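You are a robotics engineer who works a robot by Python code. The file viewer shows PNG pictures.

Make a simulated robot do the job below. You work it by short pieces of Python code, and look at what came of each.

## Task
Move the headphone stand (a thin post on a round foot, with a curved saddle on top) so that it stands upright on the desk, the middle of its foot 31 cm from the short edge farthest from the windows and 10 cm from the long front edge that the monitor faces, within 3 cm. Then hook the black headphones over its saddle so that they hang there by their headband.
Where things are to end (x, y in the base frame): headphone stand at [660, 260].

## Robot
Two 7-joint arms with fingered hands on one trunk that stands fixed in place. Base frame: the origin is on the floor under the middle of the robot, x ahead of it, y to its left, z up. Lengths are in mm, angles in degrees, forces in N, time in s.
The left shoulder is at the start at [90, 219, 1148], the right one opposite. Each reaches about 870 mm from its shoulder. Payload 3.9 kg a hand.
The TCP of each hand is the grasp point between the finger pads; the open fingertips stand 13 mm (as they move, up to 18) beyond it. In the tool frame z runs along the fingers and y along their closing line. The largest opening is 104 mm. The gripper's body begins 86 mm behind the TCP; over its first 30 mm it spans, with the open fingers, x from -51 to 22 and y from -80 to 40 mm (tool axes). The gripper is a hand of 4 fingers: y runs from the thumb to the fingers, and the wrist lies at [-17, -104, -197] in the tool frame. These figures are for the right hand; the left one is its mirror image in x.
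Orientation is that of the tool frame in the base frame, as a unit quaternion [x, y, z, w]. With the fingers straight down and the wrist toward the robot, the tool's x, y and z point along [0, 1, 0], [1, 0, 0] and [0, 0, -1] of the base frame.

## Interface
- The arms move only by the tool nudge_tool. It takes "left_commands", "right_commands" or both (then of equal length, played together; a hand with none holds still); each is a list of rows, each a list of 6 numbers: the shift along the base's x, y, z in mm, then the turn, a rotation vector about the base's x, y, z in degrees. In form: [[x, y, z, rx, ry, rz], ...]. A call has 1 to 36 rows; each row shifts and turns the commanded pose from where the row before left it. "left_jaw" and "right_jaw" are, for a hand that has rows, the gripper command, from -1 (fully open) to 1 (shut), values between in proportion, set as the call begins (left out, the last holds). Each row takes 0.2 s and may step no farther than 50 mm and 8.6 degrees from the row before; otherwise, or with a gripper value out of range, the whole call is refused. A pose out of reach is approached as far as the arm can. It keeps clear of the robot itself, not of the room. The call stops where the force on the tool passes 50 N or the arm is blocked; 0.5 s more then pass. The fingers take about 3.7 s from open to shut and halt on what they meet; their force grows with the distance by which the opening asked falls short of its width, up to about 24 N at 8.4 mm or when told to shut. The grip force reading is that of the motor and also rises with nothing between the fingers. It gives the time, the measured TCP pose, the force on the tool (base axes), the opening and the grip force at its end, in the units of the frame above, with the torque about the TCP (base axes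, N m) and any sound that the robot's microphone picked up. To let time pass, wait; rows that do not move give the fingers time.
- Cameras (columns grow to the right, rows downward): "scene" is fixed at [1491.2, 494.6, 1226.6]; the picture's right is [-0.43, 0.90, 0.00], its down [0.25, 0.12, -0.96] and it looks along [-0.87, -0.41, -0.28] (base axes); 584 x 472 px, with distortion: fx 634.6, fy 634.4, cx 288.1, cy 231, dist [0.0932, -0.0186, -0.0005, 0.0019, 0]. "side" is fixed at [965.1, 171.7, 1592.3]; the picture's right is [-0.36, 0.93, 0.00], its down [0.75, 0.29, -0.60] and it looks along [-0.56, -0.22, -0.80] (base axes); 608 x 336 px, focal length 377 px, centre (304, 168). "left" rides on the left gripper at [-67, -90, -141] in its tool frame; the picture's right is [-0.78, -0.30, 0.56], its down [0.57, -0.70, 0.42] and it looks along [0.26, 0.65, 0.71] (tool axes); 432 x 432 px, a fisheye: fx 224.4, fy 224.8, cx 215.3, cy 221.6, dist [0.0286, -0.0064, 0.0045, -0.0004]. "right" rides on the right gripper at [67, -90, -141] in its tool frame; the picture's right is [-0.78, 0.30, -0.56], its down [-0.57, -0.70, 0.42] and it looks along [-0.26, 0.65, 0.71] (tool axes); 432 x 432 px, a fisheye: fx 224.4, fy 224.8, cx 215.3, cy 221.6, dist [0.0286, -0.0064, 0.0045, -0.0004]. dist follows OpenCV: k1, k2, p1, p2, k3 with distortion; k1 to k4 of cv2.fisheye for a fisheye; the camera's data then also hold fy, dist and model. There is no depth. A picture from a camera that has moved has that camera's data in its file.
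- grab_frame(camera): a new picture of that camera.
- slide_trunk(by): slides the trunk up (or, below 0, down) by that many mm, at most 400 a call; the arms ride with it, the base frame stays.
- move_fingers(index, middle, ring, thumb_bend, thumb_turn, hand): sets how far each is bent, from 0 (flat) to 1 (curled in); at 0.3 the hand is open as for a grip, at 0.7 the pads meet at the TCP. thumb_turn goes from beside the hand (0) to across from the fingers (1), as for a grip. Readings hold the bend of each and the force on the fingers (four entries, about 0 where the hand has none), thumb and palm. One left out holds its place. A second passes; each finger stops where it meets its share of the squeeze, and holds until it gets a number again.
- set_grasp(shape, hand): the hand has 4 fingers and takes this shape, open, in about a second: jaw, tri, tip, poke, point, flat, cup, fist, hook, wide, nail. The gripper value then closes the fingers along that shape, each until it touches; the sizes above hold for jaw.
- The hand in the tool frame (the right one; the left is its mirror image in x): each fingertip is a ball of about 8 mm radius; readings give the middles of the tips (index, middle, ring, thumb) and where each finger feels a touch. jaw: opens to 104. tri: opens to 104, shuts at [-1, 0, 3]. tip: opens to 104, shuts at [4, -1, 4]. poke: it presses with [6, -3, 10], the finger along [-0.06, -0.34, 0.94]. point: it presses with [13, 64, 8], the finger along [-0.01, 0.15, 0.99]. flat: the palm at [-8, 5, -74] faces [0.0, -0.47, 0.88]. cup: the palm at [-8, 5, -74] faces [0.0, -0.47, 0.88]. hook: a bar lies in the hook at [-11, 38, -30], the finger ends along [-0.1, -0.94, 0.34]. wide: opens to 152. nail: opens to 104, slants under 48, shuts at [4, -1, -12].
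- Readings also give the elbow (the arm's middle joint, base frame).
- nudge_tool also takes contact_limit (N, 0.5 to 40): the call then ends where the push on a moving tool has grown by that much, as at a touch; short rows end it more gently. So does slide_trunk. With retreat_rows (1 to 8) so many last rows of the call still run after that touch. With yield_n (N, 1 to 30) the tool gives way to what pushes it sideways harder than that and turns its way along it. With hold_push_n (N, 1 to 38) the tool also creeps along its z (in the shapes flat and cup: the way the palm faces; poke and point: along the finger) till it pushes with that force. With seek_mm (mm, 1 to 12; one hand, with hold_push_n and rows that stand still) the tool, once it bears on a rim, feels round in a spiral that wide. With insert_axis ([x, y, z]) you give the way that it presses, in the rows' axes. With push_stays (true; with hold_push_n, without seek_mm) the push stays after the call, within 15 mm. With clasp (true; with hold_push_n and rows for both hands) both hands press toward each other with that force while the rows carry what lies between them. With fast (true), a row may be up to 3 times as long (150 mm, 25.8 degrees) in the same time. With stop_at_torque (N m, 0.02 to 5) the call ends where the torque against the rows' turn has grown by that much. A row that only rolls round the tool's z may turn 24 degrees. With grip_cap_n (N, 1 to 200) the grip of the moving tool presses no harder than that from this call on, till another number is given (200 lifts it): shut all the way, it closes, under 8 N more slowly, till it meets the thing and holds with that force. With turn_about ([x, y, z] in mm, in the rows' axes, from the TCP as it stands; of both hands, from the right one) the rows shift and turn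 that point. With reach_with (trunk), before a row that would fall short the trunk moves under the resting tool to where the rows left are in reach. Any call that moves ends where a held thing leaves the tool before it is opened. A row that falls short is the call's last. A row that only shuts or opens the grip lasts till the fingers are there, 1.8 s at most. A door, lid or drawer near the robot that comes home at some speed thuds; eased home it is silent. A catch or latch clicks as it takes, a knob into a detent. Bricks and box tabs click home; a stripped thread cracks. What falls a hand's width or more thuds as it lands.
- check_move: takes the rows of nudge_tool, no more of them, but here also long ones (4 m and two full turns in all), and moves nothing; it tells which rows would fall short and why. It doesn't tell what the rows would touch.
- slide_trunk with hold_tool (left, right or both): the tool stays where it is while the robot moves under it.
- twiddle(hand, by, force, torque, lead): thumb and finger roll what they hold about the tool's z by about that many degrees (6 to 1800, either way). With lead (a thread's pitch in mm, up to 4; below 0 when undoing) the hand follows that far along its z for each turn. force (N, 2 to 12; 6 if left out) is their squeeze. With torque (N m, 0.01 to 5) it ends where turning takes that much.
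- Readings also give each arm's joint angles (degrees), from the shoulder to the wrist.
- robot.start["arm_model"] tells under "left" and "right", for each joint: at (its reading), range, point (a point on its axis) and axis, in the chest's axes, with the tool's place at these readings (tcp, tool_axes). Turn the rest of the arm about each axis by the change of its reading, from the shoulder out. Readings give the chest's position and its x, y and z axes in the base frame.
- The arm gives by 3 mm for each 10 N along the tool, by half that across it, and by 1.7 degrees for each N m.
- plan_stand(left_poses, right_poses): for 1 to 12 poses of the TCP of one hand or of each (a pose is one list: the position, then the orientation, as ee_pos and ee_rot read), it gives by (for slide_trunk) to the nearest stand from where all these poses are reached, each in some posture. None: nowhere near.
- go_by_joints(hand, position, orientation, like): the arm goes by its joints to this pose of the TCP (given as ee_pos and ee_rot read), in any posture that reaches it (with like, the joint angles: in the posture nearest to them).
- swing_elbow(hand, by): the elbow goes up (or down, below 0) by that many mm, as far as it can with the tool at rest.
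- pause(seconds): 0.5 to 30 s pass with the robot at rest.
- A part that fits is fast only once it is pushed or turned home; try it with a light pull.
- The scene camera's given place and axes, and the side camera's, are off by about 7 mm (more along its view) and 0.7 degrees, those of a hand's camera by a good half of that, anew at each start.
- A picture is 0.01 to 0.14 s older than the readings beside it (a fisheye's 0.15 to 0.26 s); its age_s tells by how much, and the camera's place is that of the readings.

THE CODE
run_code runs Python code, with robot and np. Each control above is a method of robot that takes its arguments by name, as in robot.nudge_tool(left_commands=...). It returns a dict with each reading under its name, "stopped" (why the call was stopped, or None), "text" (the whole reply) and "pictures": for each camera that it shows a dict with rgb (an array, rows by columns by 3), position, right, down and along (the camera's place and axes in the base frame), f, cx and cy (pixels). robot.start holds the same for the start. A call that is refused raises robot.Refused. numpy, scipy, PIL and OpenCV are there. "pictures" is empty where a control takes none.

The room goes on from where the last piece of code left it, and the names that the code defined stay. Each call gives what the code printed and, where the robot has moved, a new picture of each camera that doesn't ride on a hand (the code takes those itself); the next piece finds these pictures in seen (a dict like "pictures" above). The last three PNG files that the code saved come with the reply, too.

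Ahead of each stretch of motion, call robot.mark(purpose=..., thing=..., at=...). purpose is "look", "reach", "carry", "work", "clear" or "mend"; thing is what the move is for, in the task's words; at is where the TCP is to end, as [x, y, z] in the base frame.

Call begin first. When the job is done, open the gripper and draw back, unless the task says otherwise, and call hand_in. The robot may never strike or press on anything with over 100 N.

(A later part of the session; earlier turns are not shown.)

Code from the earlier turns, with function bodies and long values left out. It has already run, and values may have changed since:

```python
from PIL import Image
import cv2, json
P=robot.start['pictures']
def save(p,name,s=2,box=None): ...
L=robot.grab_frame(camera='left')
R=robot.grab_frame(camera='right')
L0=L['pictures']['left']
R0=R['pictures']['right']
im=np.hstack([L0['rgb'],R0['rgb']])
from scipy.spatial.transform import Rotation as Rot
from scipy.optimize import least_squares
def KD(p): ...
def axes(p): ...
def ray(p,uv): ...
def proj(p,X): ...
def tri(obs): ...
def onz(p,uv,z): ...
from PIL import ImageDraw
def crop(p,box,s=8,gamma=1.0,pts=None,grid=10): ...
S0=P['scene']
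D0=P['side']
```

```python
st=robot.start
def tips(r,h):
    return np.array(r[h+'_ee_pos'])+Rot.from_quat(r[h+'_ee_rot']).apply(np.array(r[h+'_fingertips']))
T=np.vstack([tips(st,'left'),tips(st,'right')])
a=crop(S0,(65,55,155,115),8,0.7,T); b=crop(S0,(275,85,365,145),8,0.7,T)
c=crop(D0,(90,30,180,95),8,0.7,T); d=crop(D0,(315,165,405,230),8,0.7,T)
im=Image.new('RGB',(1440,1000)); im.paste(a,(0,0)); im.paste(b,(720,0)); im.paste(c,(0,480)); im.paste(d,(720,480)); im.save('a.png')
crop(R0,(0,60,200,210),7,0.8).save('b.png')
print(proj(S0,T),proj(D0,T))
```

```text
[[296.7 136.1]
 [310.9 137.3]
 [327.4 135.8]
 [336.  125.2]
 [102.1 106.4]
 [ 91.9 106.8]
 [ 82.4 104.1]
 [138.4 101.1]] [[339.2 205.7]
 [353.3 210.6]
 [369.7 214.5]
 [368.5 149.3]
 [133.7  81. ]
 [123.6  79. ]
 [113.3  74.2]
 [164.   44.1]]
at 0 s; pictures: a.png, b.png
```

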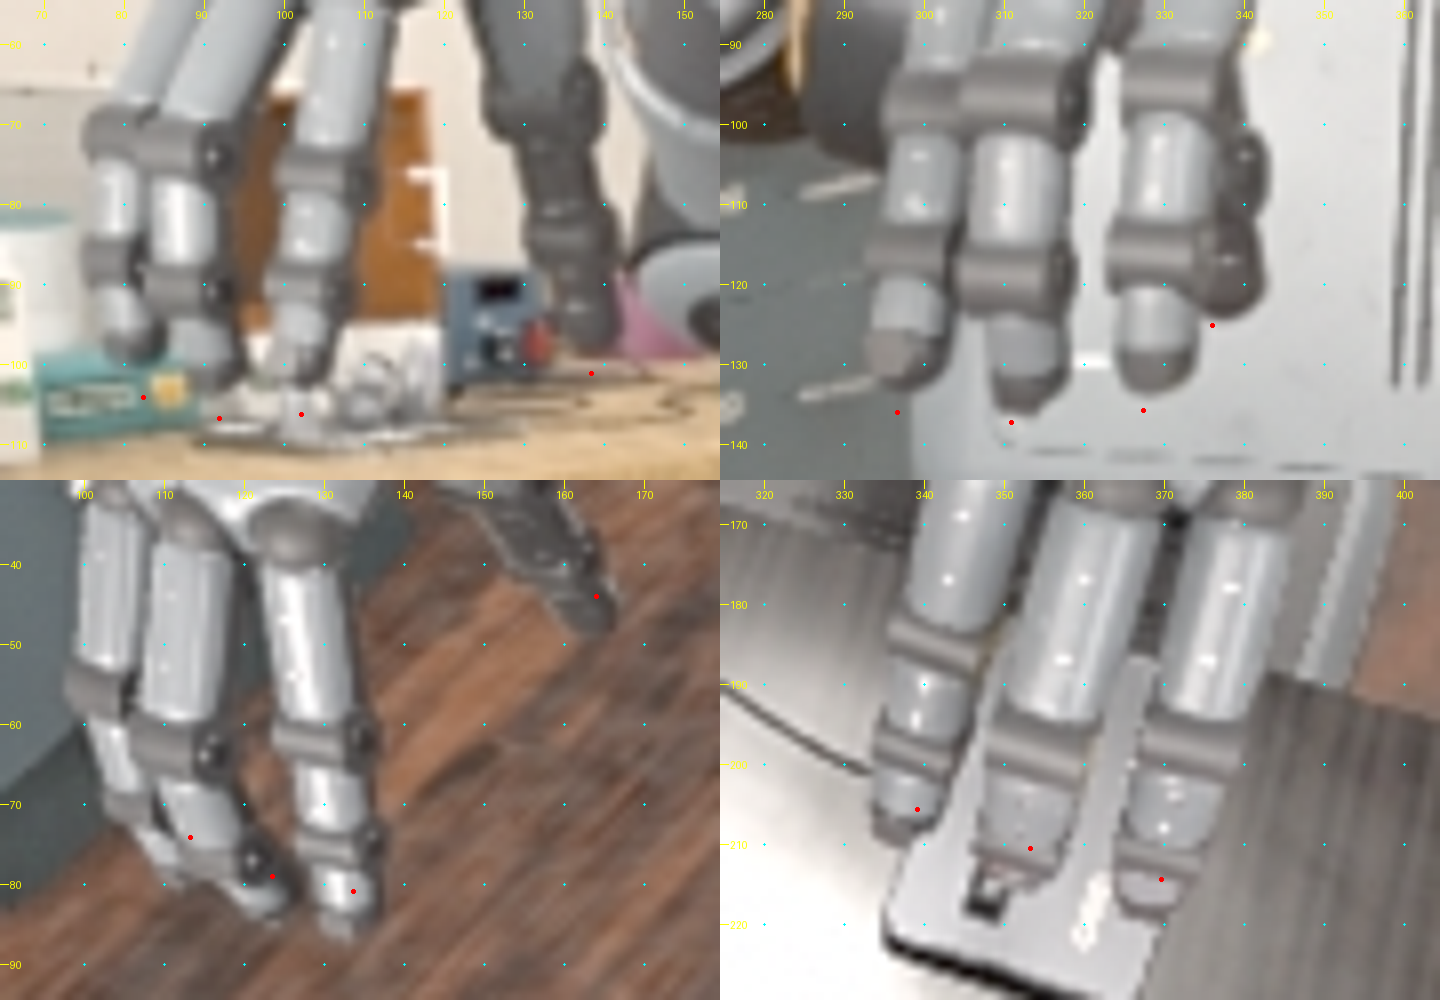

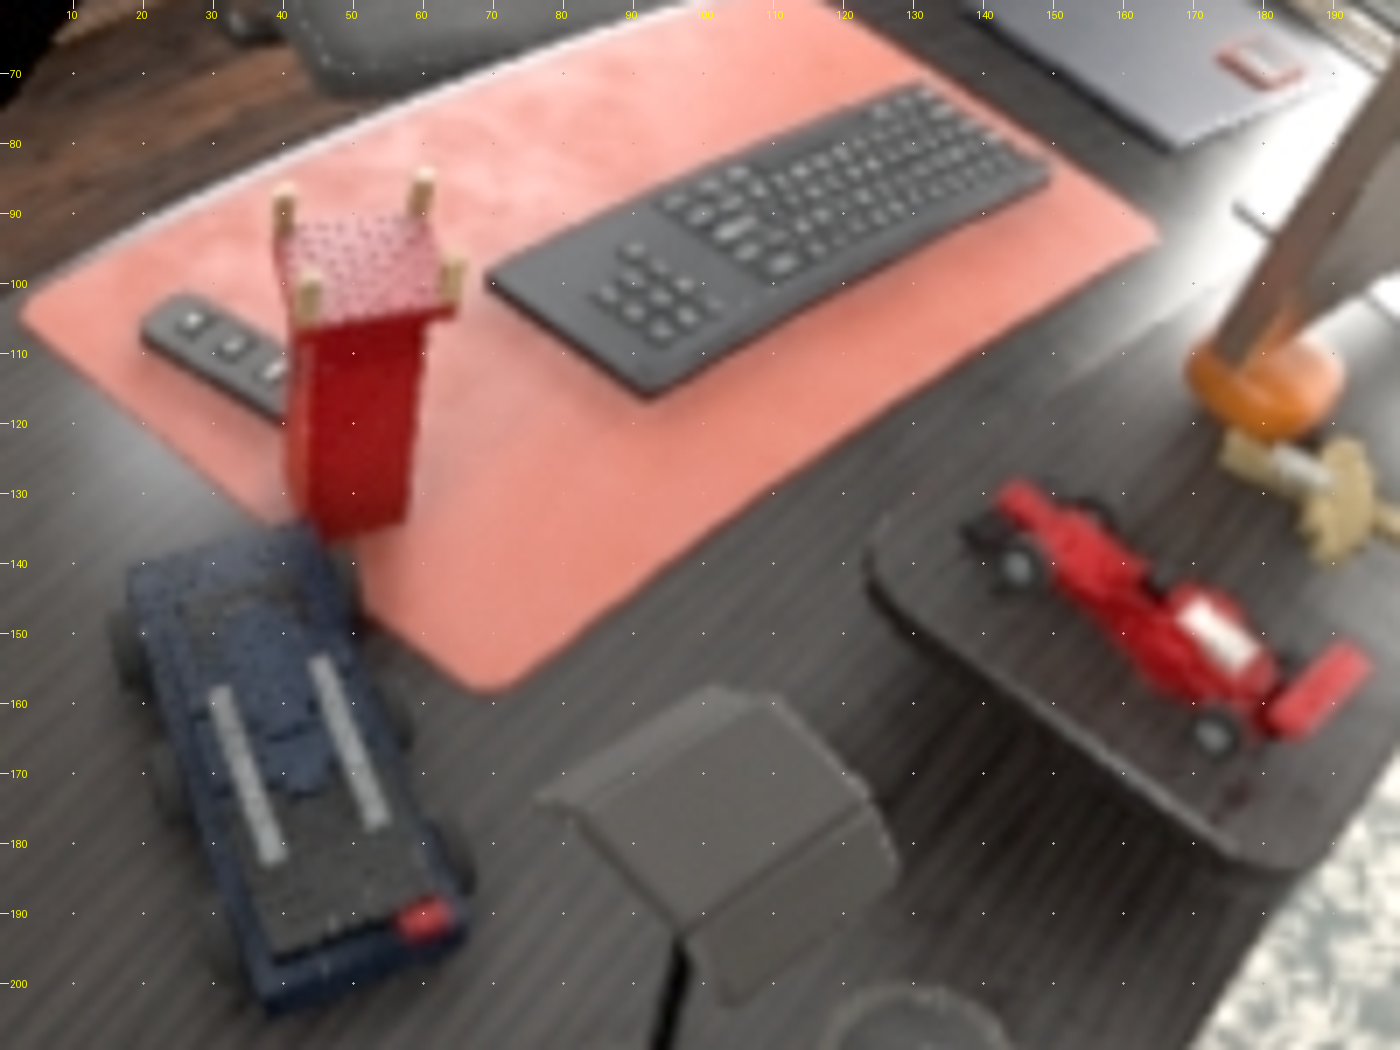

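```python
CAM=['scene','side','left','right']
for n,p in (('scene',S0),('side',D0),('left',L0),('right',R0)): p['name']=n
corr={n:np.zeros(6) for n in CAM}
def fix(p,c=None):
    c=corr[p['name']] if c is None else c
    A=axes(p); q=dict(p)
    q['position']=np.array(p['position'])+c[:3]@A
    A2=Rot.from_rotvec(np.radians(c[3:])).as_matrix()@A
    q['right'],q['down'],q['along']=A2
    return q
OBS={
'postbase':[(S0,(160.8,316.5)),(D0,(223.5,227.6)),(R0,(89.3,230)),(L0,(414.7,227))],
'st1':[(S0,(426.7,314.5)),(D0,(409.8,202.3)),(L0,(302.7,425.7))],
'st2':[(S0,(466.5,318.5)),(D0,(437.7,206))],
'st3':[(S0,(465.7,335)),(D0,(438,230.7)),(L0,(261.3,414.5))],
'st4':[(S0,(424.5,330.3)),(D0,(409.3,226.3)),(L0,(286.7,401.3))],
'sd1':[(S0,(360,347.3)),(D0,(368,257)),(L0,(295.3,340.2))],
'sd2':[(S0,(386.7,353.2)),(D0,(386.5,263.5)),(L0,(277.8,349.2))],
'pinA':[(S0,(239.5,304.5)),(D0,(293.5,319)),(L0,(265.5,214)),(R0,(64.5,96.5))],
'pinB':[(S0,(273.3,295.5)),(D0,(316.5,298.5)),(L0,(265.5,239)),(R0,(44,99.5))],
'pinC':[(S0,(297.3,308.5)),(D0,(337.5,322.5)),(L0,(240.7,243)),(R0,(40.3,87))],
'pinD':[(S0,(262.5,318.3)),(L0,(241.5,218.5)),(R0,(60.3,84.7))],
'red':[(S0,(205.3,322.5)),(D0,(258.7,245.5)),(L0,(372.7,245.3)),(R0,(60.3,190.5))],
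'str1':[(D0,(283,243)),(L0,(359.8,267.5)),(R0,(38.7,182.5))],
'str2':[(D0,(270.5,253.7)),(L0,(356.8,249)),(R0,(53.5,177.5)),(S0,(219,321.5))],
'str3':[(D0,(292.5,278)),(L0,(321.3,254.5)),(R0,(45,153.5))],
'kb1':[(L0,(265.5,200)),(R0,(92,115.3)),(S0,(176.5,442.5))],
'b1':[(S0,(354,423.3)),(L0,(230.7,271.7)),(R0,(27,105.3))],
'b2':[(S0,(332.5,419.3)),(L0,(238.5,265)),(R0,(32.7,109))],
's1':[(S0,(150.5,203)),(D0,(203.5,190.5)),(R0,(109,159))],
's2':[(S0,(176,197)),(D0,(221.5,171)),(R0,(81.5,175))],
's3':[(S0,(157.5,211.5)),(D0,(211,198)),(R0,(101,157.5))],
's4':[(S0,(182,204.5)),(D0,(228,177)),(R0,(76,173.5))],
's5':[(S0,(135,198.7)),(D0,(187,181.5)),(R0,(124,174))],
's6':[(S0,(160,193)),(D0,(207.5,163.5)),(R0,(97.5,192))],
}
KN=[(S0,T[0],(297.5,128)),(S0,T[1],(312.7,130.5)),(S0,T[2],(328.7,128.3)),(S0,T[3],(337.3,119)),
    (S0,T[4],(101.8,98.7)),(S0,T[5],(90.7,99.3)),(S0,T[6],(81,96)),(S0,T[7],(138,95)),
    (D0,T[0],(337.7,205.7)),(D0,T[1],(352,210.6)),(D0,T[2],(368.3,214.7)),(D0,T[4],(132.5,82.8)),(D0,T[5],(122,80.8)),(D0,T[7],(162.7,45.7))]
FLAT=['st1','st2','st3','st4']
def BA():
    names=list(OBS)
    x0=np.r_[np.concatenate([corr[n] for n in CAM]),np.concatenate([tri([(fix(p),uv) for p,uv in OBS[n]])[0] for n in names]),735]
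    def res(x):
        c={n:x[6*i:6*i+6] for i,n in enumerate(CAM)}; r=[]
        cache={}
        def F(p):
            if id(p) not in cache: cache[id(p)]=fix(p,c[p['name']])
            return cache[id(p)]
        for n in CAM:
            s=1 if n in('scene','side') else .55
            r+=list(c[n]/(np.array([4,4,7,.45,.45,.45])*s))
        for i,n in enumerate(names):
            X=x[24+3*i:27+3*i]
            for p,uv in OBS[n]: r+=list((proj(F(p),X)[0]-uv)/.6)
            if n in FLAT: r.append((X[2]-x[-1])/.5)
            if n in('sd1','sd2'): r.append((X[2]-x[-1]-2)/.5)
        for p,X,uv in KN: r+=list((proj(F(p),X)[0]-uv)/1.5)
        return np.array(r)
    s=least_squares(res,x0,loss='soft_l1')
    for i,n in enumerate(CAM): corr[n]=s.x[6*i:6*i+6]; print(n,np.round(corr[n],2).tolist())
    PT={n:s.x[24+3*i:27+3*i] for i,n in enumerate(names)}
    print('rms',np.sqrt(np.mean(s.fun**2)),'desk',s.x[-1])
    return PT,s.x[-1]
PT,ZD=BA()
for n in PT: print(n,PT[n],tri([(fix(p),uv) for p,uv in OBS[n]])[1])
```

```text
scene [-1.59, 11.8, 7.91, -0.14, -0.1, 0.51]
side [2.0, -2.13, -1.82, 0.11, -0.02, -0.14]
left [-0.02, -0.48, -6.28, -0.04, -0.17, -0.06]
right [-2.68, -0.29, -3.75, -0.14, 0.01, -0.15]
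rms 0.5107762378116842 desk 729.0329944102326
postbase [ 616.8 -180.7  736.1] [0.4, 0.6, 0.7, 0.3]
st1 [369.  248.5 729. ] [0.5, 1.0, 0.6]
st2 [353.4 318.8 729. ] [0.3, 0.3]
st3 [426.7 331.1 729.1] [0.2, 0.4, 0.2]
st4 [439.1 261.5 728.9] [0.7, 0.8, 0.3]
sd1 [561.  184.2 731.1] [0.4, 0.7, 0.5]
sd2 [560.7 230.1 731.1] [0.3, 0.5, 0.4]
pinA [792.4  87.1 875.8] [0.6, 1.1, 0.6, 0.2]
pinB [742.8 113.3 875.8] [0.7, 0.3, 0.4, 0.8]
pinC [769.3 163.2 875.7] [0.7, 1.0, 1.0, 0.2]
pinD [818.8 136.6 876.2] [0.3, 0.2, 0.3]
red [641.7 -67.4 758.4] [2.6, 2.5, 0.2, 2.1]
str1 [616.9 -14.  771.8] [0.2, 0.2, 0.2]
str2 [653. -32. 771.] [1.1, 0.3, 0.7, 1.5]
str3 [688.7  38.6 773.9] [0.6, 0.7, 0.3]
kb1 [928.9  75.6 743.6] [0.5, 0.4, 0.1]
b1 [796.1 258.2 745.6] [0.4, 0.3, 0.2]
b2 [799.9 230.  745.3] [0.6, 0.8, 0.9]
s1 [ 648.1 -166.3  958.6] [0.5, 1.0, 1.2]
s2 [ 591.  -155.1  958.3] [0.2, 0.3, 0.2]
s3 [ 651.5 -149.8  946.1] [0.4, 0.5, 0.2]
s4 [ 593.6 -141.3  946.9] [0.2, 0.4, 0.4]
s5 [ 640.7 -205.7  960.3] [1.5, 1.5, 0.4]
s6 [ 583.9 -193.8  959. ] [0.9, 1.0, 0.5]
at 0 s; pictures: none, as the robot has not moved
```

```python
S,D,Lc,Rc=[fix(p) for p in (S0,D0,L0,R0)]
def ortho(p,z,xr=(300,950),yr=(-400,420),s=1.0,gamma=.7):
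    xs=np.arange(xr[1],xr[0],-1/s); ys=np.arange(yr[1],yr[0],-1/s)
    Y,X=np.meshgrid(ys,xs); pts=np.c_[X.ravel(),Y.ravel(),np.full(X.size,z)]
    uv=proj(p,pts).astype(np.float32)
    im=cv2.remap(np.asarray(p['rgb']),uv[:,0].reshape(X.shape),uv[:,1].reshape(X.shape),cv2.INTER_CUBIC)
    im=Image.fromarray(((im/255.)**gamma*255).astype(np.uint8)); d=ImageDraw.Draw(im)
    for x in range(xr[0]//50*50,xr[1],50):
        d.text((0,(xr[1]-x)*s-5),str(x),fill='yellow')
        for y in range(yr[0]//50*50,yr[1],50):
            u,v=(yr[1]-y)*s,(xr[1]-x)*s; d.ellipse([u-1,v-1,u+1,v+1],fill='cyan')
    for y in range(yr[0]//50*50,yr[1],50): d.text(((yr[1]-y)*s-8,0),str(y),fill='yellow')
    u,v=(yr[1]-260)*s,(xr[1]-660)*s; d.ellipse([u-55*s,v-55*s,u+55*s,v+55*s],outline='lime')
    return im
ortho(D,729,s=1.6).save('a.png'); ortho(S,729,s=1.6).save('b.png')
print('foot',[onz(D,uv,736) for uv in [(202,229),(245.7,226),(226,208.5),(220,248)]])
print('seam1',tri([(S,(188,197)),(D,(228,124.2))]))
print('seam1 a',tri([(D,(224.7,127.3)),(Rc,(64.5,290.5))]),tri([(D,(231.5,121.3)),(Rc,(51,301))]))
for z in (900,910,920,930): print(z,[onz(Rc,uv,z) for uv in [(66,320),(79,309.5),(64.5,290.5),(51,301)]],[onz(D,uv,z) for uv in [(224.7,127.3),(231.5,121.3)]])
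crop(Rc,(20,260,120,365),11,0.6).save('c.png')
```

```text
foot [array([ 640., -229.,  736.]), array([ 592.7, -129.3,  736. ]), array([ 564.9, -200.6,  736. ]), array([ 669.6, -161.4,  736. ])]
seam1 (array([ 437.2, -232.5,  918. ]), [3.2, 3.2])
seam1 a (array([ 443.6, -235.8,  912.6]), [0.3, 0.3]) (array([ 420. , -228.3,  913.8]), [0.6, 0.6])
900 [array([ 409.4, -258.9,  900. ]), array([ 433.6, -267.6,  900. ]), array([ 445.2, -234.6,  900. ]), array([ 420.3, -226. ,  900. ])] [array([ 433.9, -243.2,  900. ]), array([ 409.4, -236.9,  900. ])]
910 [array([ 409.2, -259.4,  910. ]), array([ 432.7, -267.9,  910. ]), array([ 444.1, -235.7,  910. ]), array([ 419.8, -227.4,  910. ])] [array([ 441.5, -237.2,  910. ]), array([ 417.4, -231. ,  910. ])]
920 [array([ 409.1, -259.9,  920. ]), array([ 431.9, -268.1,  920. ]), array([ 443. , -236.9,  920. ]), array([ 419.4, -228.8,  920. ])] [array([ 449.1, -231.2,  920. ]), array([ 425.4, -225.1,  920. ])]
930 [array([ 409. , -260.4,  930. ]), array([ 431.1, -268.4,  930. ]), array([ 441.8, -238.1,  930. ]), array([ 418.9, -230.2,  930. ])] [array([ 456.8, -225.2,  930. ]), array([ 433.4, -219.2,  930. ])]
at 0 s; pictures: a.png, b.png, c.png
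```

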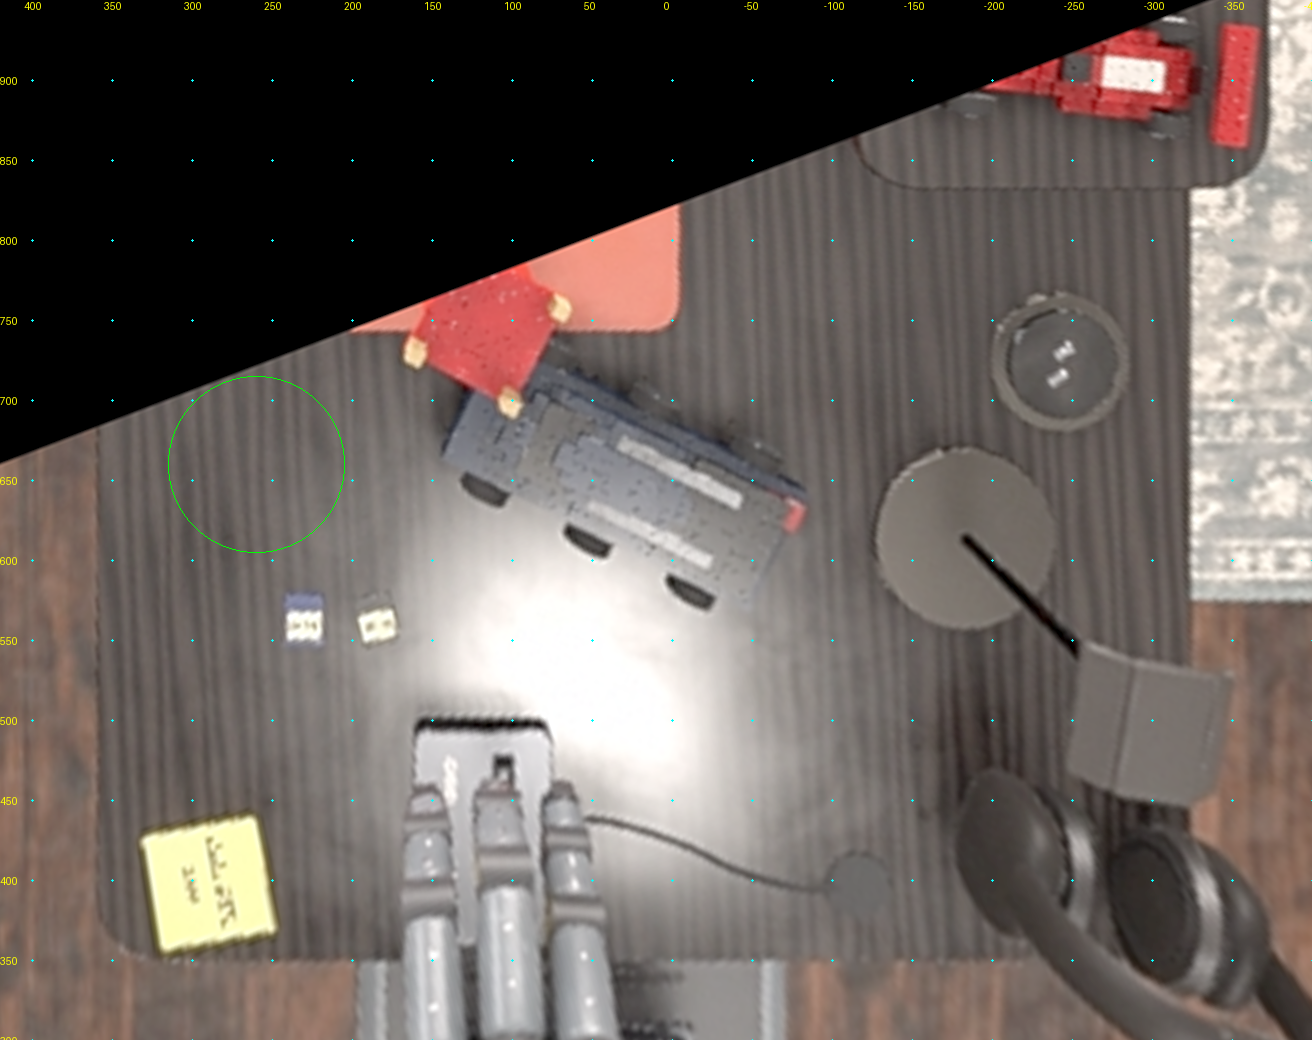

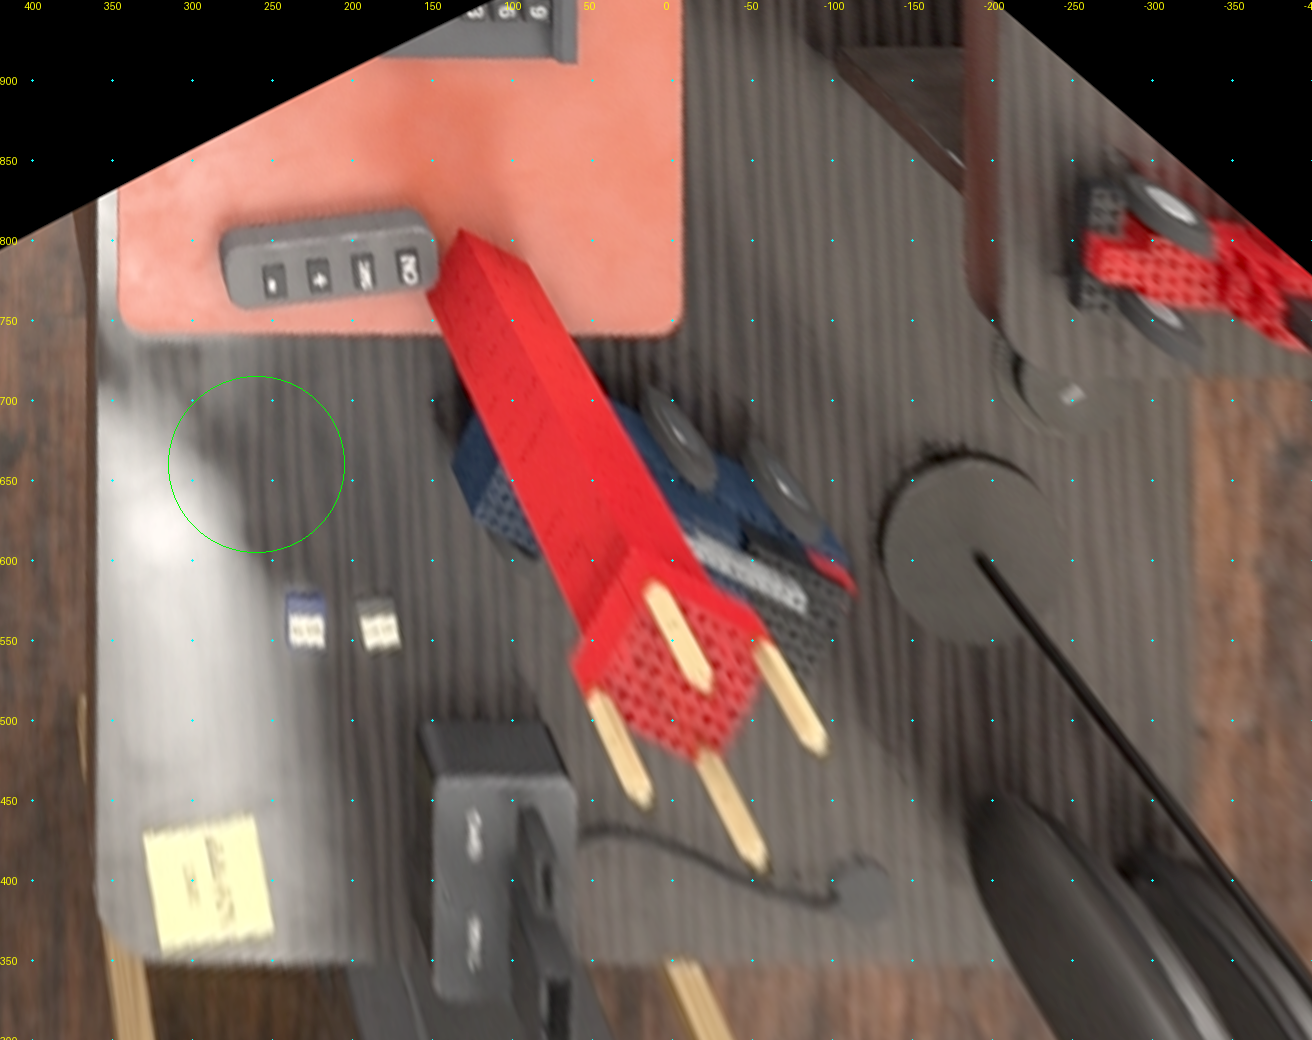

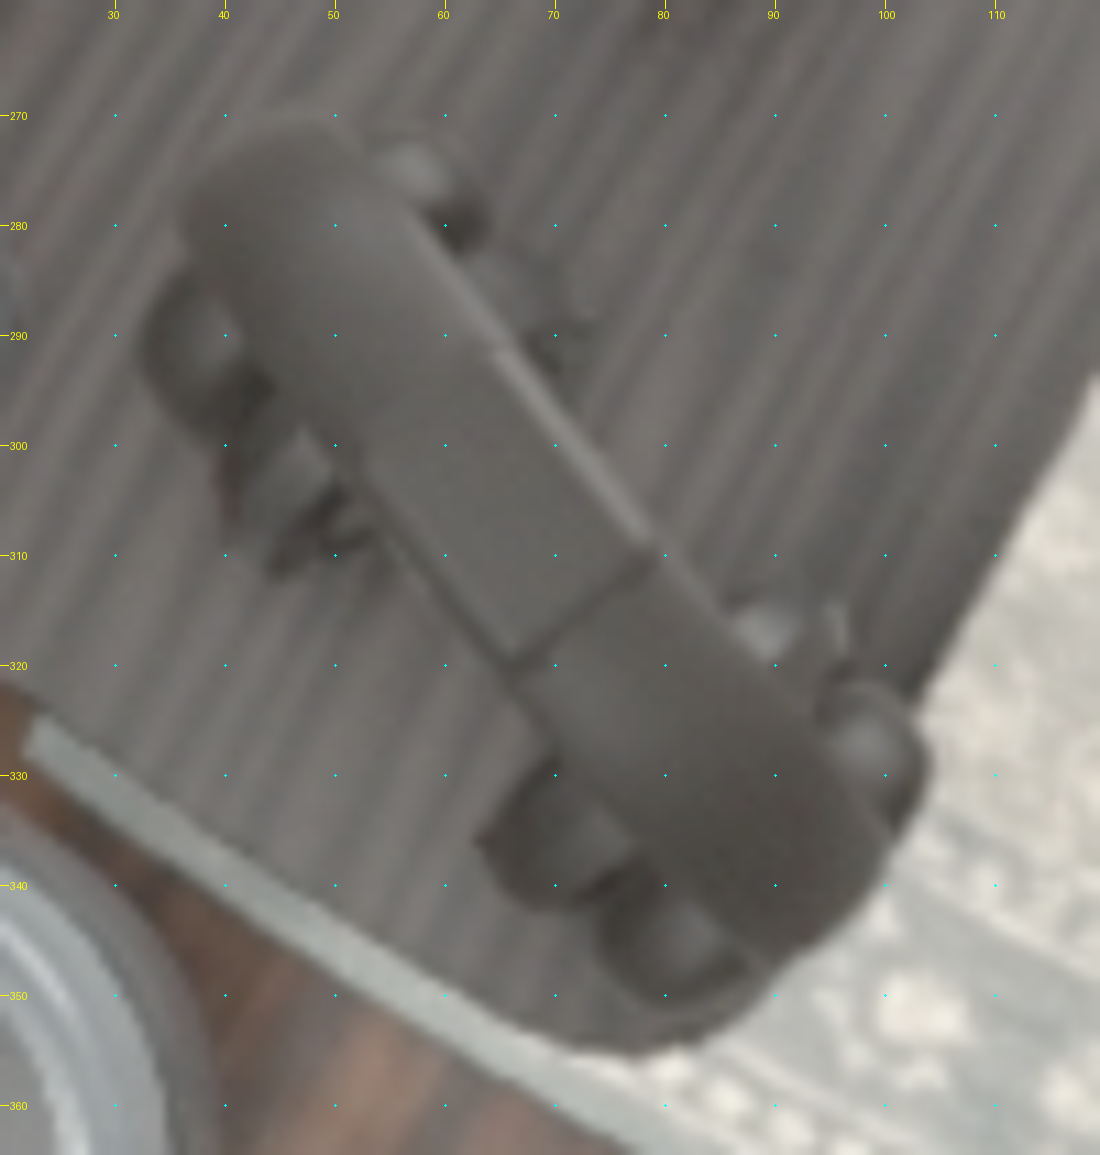

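```python
def planeview(p,O,U,V,ur,vr,s=4,gamma=.55,g=10):
    us=np.arange(ur[0],ur[1],1/s); vs=np.arange(vr[1],vr[0],-1/s)
    A,B=np.meshgrid(us,vs); pts=np.array(O)+A.reshape(-1,1)*np.array(U)+B.reshape(-1,1)*np.array(V)
    uv=proj(p,pts).astype(np.float32)
    im=cv2.remap(np.asarray(p['rgb']),uv[:,0].reshape(A.shape),uv[:,1].reshape(A.shape),cv2.INTER_CUBIC)
    im=Image.fromarray(((im/255.)**gamma*255).astype(np.uint8)); d=ImageDraw.Draw(im)
    for a in range(ur[0]//g*g,ur[1],g):
        if a%(2*g)==0: d.text(((a-ur[0])*s-8,0),str(a),fill='yellow')
        for b in range(vr[0]//g*g,vr[1],g):
            u,v=(a-ur[0])*s,(vr[1]-b)*s; d.ellipse([u-1,v-1,u+1,v+1],fill='red' if a==0 else 'cyan')
    for b in range(vr[0]//g*g,vr[1],g): d.text((0,(vr[1]-b)*s-5),str(b),fill='yellow')
    return im
def hcat(ims):
    im=Image.new('RGB',(sum(i.width for i in ims),max(i.height for i in ims))); x=0
    for i in ims: im.paste(i,(x,0)); x+=i.width
    return im
hy=np.radians(-18.8); HN=np.array([np.cos(hy),np.sin(hy),0]); HU=np.array([-np.sin(hy),np.cos(hy),0]); HO=np.array([426.3,-248,0]); Z=np.array([0,0,1.])
hcat([planeview(p,HO,HU,Z,(-100,100),(700,940)) for p in (S,D)]).save('a.png')
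hcat([planeview(Rc,HO+Z*z,HU,HN,(-100,100),(-70,70)) for z in (910,770)]).save('b.png')
sy=np.radians(-11); SN=np.array([np.cos(sy),np.sin(sy),0]); SU=np.array([-np.sin(sy),np.cos(sy),0]); SO=np.array([616.5,-180.5,0])
hcat([planeview(p,SO+Z*959,SU,SN,(-60,60),(-60,60)) for p in (S,D,Rc)]).save('c.png')
for p in (S,D,Rc): d=HO+Z*780-p['position']; print(d@HU,d@HN,d[2])
```

```text
-1042.0335553110185 -766.82263834278 -433.05133551043355
-572.0844960717473 -373.0447866658855 -815.0327971627732
34.110807638731195 11.868049452935537 -479.40564899046467
at 0 s; pictures: a.png, b.png, c.png
```

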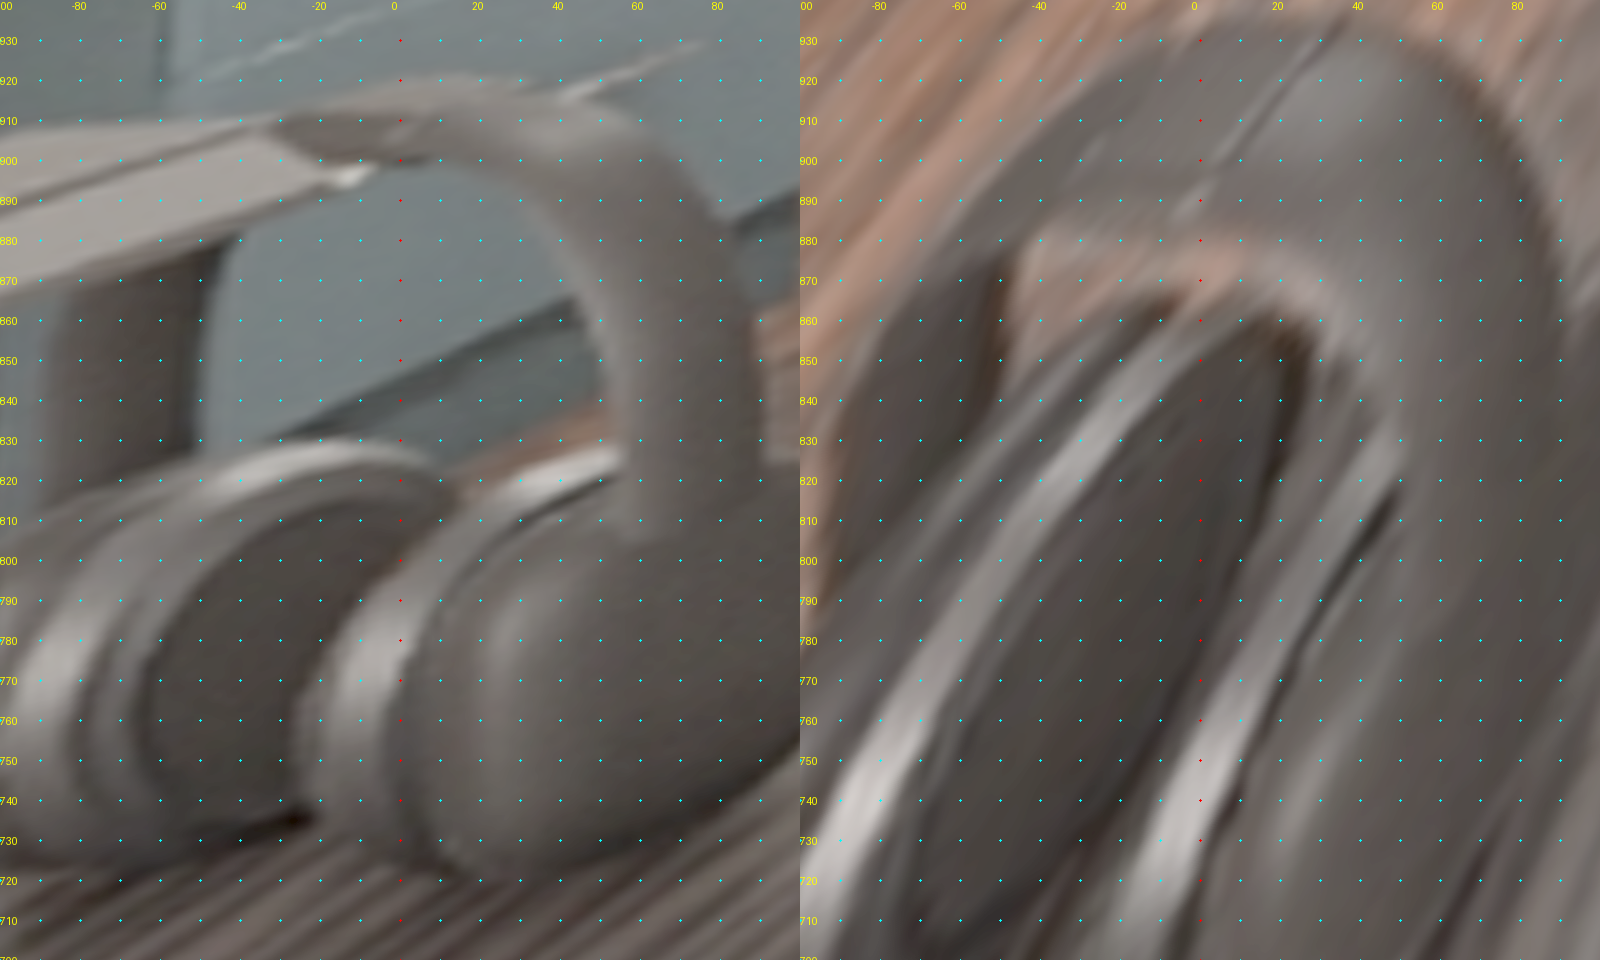

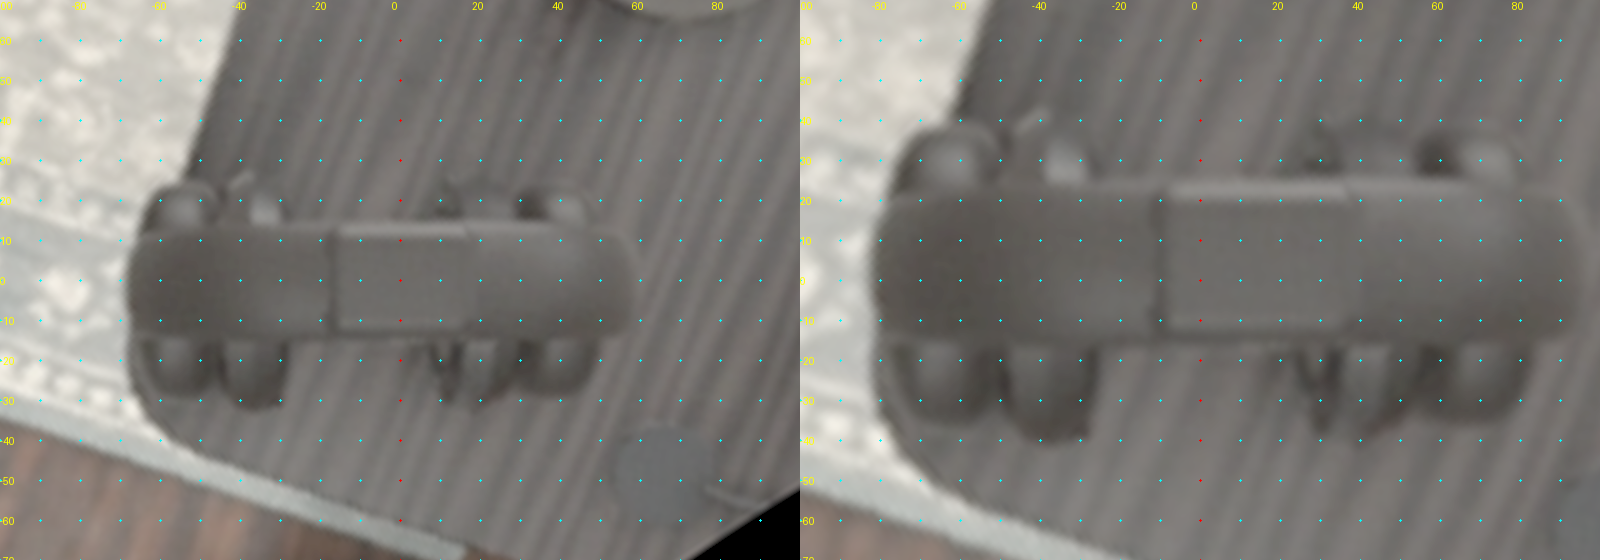

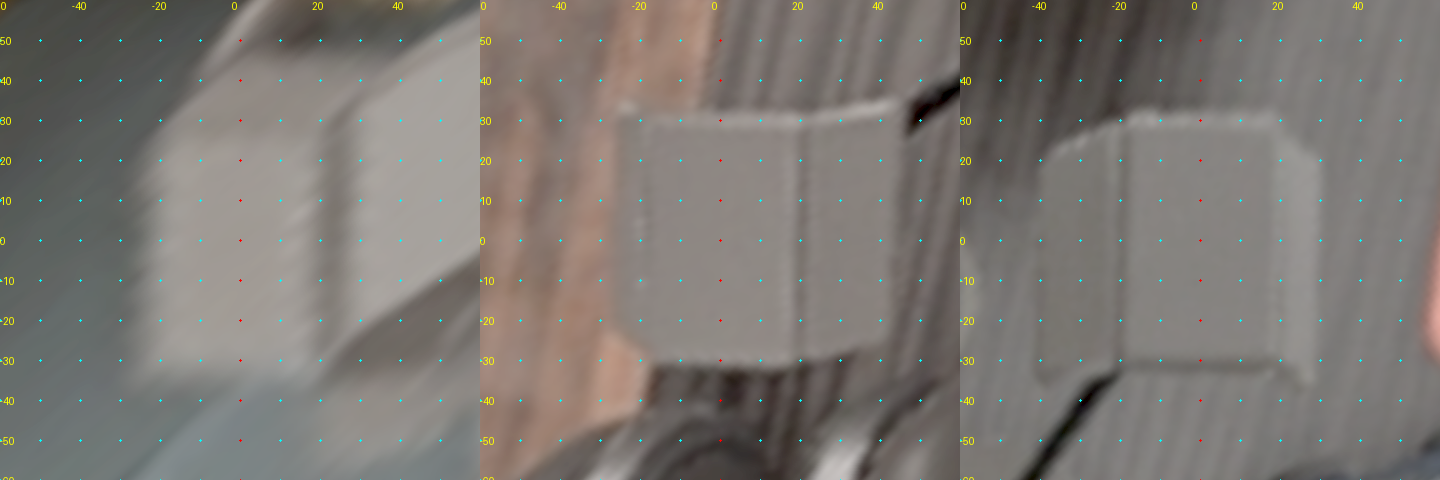

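```python
RD=Rot.from_quat([0.70711,0.70711,0,0])
def ori(yaw): return Rot.from_euler('z',yaw,degrees=True)*RD
def pose(p,yaw): return [float(v) for v in p]+[float(v) for v in ori(yaw).as_quat()]
print(robot.plan_stand(left_poses=[pose([617,-181,957],-10),pose([617,-181,1050],-10),pose([660,260,957],-10),pose([426,-248,912],-19),pose([426,-248,1000],-19),pose([560,270,1000],-10)])['text'])
for y in (0,20,40): print(y,robot.plan_stand(right_poses=[pose([426,-248,912],-19),pose([660,260,965],y),pose([660,260,1000],y)])['text'])
W=[([611,126.8,1106.1],0),([617,-181,1020],-10),([617,-181,957],-10),([617,-181,1040],-10),([600,100,1040],-10),([660,260,1000],-10),([660,260,957],-10),([660,260,1020],-10),([426,-248,980],-19),([426,-248,912],-19),([426,-240,970],-19),([500,100,1010],-10),([560,277,1000],-10),([660,260,1000],-10),([660,260,965],-10)]
rows=[list(np.array(b[0])-np.array(a[0]))+[0,0,b[1]-a[1]] for a,b in zip(W,W[1:])]
rows=[[float(v) for v in r] for r in rows]
r=robot.check_move(left_commands=rows); print(r)
```

```text
by: 0.0
0 by: None
20 by: None
40 by: None
{'stopped': None, 'text': 'every row is in reach\nleft fingertips at the last pose, as now bent (base frame): [[716.0, 238.0, 962.0], [721.0, 261.0, 961.0], [725.0, 285.0, 965.0], [601.0, 271.0, 964.0]]', 'every row is in reach': '', 'left fingertips at the last pose, as now bent (base frame)': [[716.0, 238.0, 962.0], [721.0, 261.0, 961.0], [725.0, 285.0, 965.0], [601.0, 271.0, 964.0]], 'pictures': {}}
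at 0 s; pictures: scene, side
```

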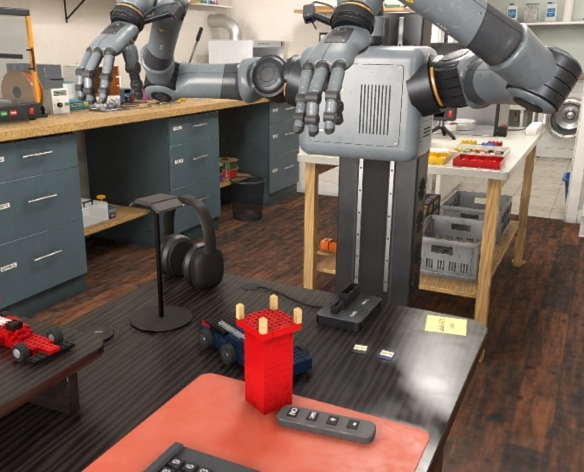

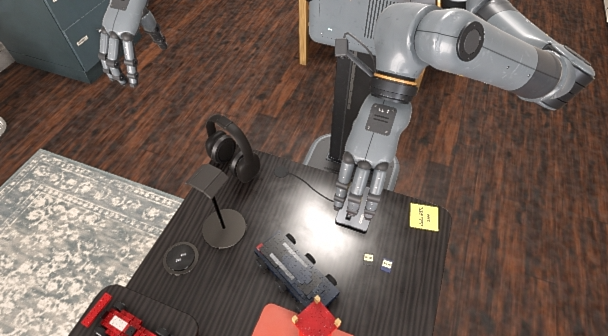

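```python
from scipy.interpolate import BSpline
cur={'p':np.array([611.0,126.8,1106.1]),'R':RD}
def mkrows(way,Rend=None,step=35,n=None,ease=True):
    C=np.vstack([cur['p']]+[np.array(w,float) for w in way]); k=min(2,len(C)-1)
    t=np.r_[np.zeros(k),np.linspace(0,1,len(C)-k+1),np.ones(k)]
    Q=BSpline(t,C,k)(np.linspace(0,1,600)); sl=np.r_[0,np.cumsum(np.linalg.norm(np.diff(Q,axis=0),axis=1))]
    if n is None: n=int(min(36,max(2,np.ceil(sl[-1]*(1.4 if ease else 1)/step))))
    u=np.linspace(0,1,n+1); f=(0.2*u+0.8*(3*u**2-2*u**3)) if ease else u
    Pp=np.c_[[np.interp(f*sl[-1],sl,Q[:,i]) for i in range(3)]].T
    rv=np.zeros(3) if Rend is None else np.degrees((Rend*cur['R'].inv()).as_rotvec())
    return [[float(v) for v in np.r_[Pp[i+1]-Pp[i],rv*(f[i+1]-f[i])]] for i in range(n)],Pp
def show(r):
    print('\n'.join(l for l in r['text'].split('\n') if not l.startswith('right_') and not l.startswith('chest axes')));print('stopped:',r['stopped'])
def go(way,Rend=None,step=35,n=None,ease=True,**kw):
    rows,Pp=mkrows(way,Rend,step,n,ease)
    r=robot.nudge_tool(left_commands=rows,**kw)
    if r['stopped']: cur['p']=np.array(r['left_ee_pos']); cur['R']=Rot.from_quat(r['left_ee_rot'])
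    else:
        cur['p']=Pp[-1]
        if Rend is not None: cur['R']=Rend
    show(r); return r
def grab(n):
    p=robot.grab_frame(camera=n)['pictures'][n]; p['name']=n; return p
robot.mark(purpose='reach',thing='headphone stand',at=[616.5,-180.5,957])
r=robot.set_grasp(shape='tri',hand='left'); show(r)
r=go([[616,-170,1075],[616.5,-180.5,1000]],ori(-10),step=45,left_jaw=-0.7)
L1=grab('left'); S1=grab('scene'); D1=grab('side'); R1=grab('right')
def saddle(O,yaw,z=959):
    a=np.radians(yaw); N=np.array([np.cos(a),np.sin(a),0]); U=np.array([-np.sin(a),np.cos(a),0]); O=np.array([O[0],O[1],0])
    return np.array([O+N*n+U*u+Z*(z+dz) for n in(-30.5,30.5) for u,dz in((-35,-13),(-20,0),(20,0),(35,-13))]+[O+Z*(z-223)])
pts=np.vstack([saddle(SO,-10),tips(r,'left')])
crop(fix(L1),(130,130,380,400),4,.6,pts).save('a.png')
hcat([crop(fix(S1),(110,130,220,240),7,.6,pts),crop(fix(R1),(40,110,160,240),6,.6,pts)]).save('b.png')
```

```text
time: 0.9
left_ee_pos: [610.9, 126.9, 1106.1]
left_ee_rot: [0.707, 0.707, 0.0, 0.0]
left_ft_force: [1.2, -0.3, -0.3]
left_wrist_torque: [0.0, -0.01, -0.02]
left_grip_width: 103.8
left_gripper_force: 0.2
left_shape: tri
left_bend: [0.3, 0.3, 0.92, 0.3, 0.98]
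left_finger forces: [0.1, 0.0, 0.0, 0.0, 0.0, 0.0]
left_fingertips: [[-11.7, 60.2, 3.3], [10.4, 60.3, 3.8], [30.0, -7.9, -49.0], [0.5, -60.5, 0.7]]
left_joint angles: [74.2, 57.0, -37.4, 91.3, -116.9, 92.7, -139.0]
left_elbow: [320.6, 393.3, 1159.9]
trunk travel left (down, up): [-587.0, 353.0]
chest position: [0.7, -0.4, 1133.4]
stopped: None
time: 3.7
left_ee_pos: [617.2, -179.3, 1001.2]
left_ee_rot: [0.766, 0.643, 0.001, 0.0]
left_ft_force: [0.7, 0.4, -0.1]
left_wrist_torque: [0.02, -0.01, 0.0]
left_grip_width: 89.6
left_gripper_force: 0.1
left_shape: tri
left_bend: [0.36, 0.36, 0.95, 0.35, 0.98]
left_finger forces: [0.0, 0.1, 0.1, 0.1, 0.0, 0.1]
left_fingertips: [[-12.3, 51.9, 4.0], [10.0, 52.1, 3.3], [30.7, -6.7, -54.0], [-0.4, -53.5, 3.0]]
left_joint angles: [88.1, 11.6, -53.8, 58.9, -131.8, 80.6, -130.0]
left_elbow: [373.5, 166.0, 1146.6]
left joints allow a turn about the tool's z of: [30.0, -40.0]
trunk travel left (down, up): [-587.0, 353.0]
chest position: [0.1, -0.0, 1134.0]
stopped: None
at 4 s; pictures: scene, side, a.png, b.png
```

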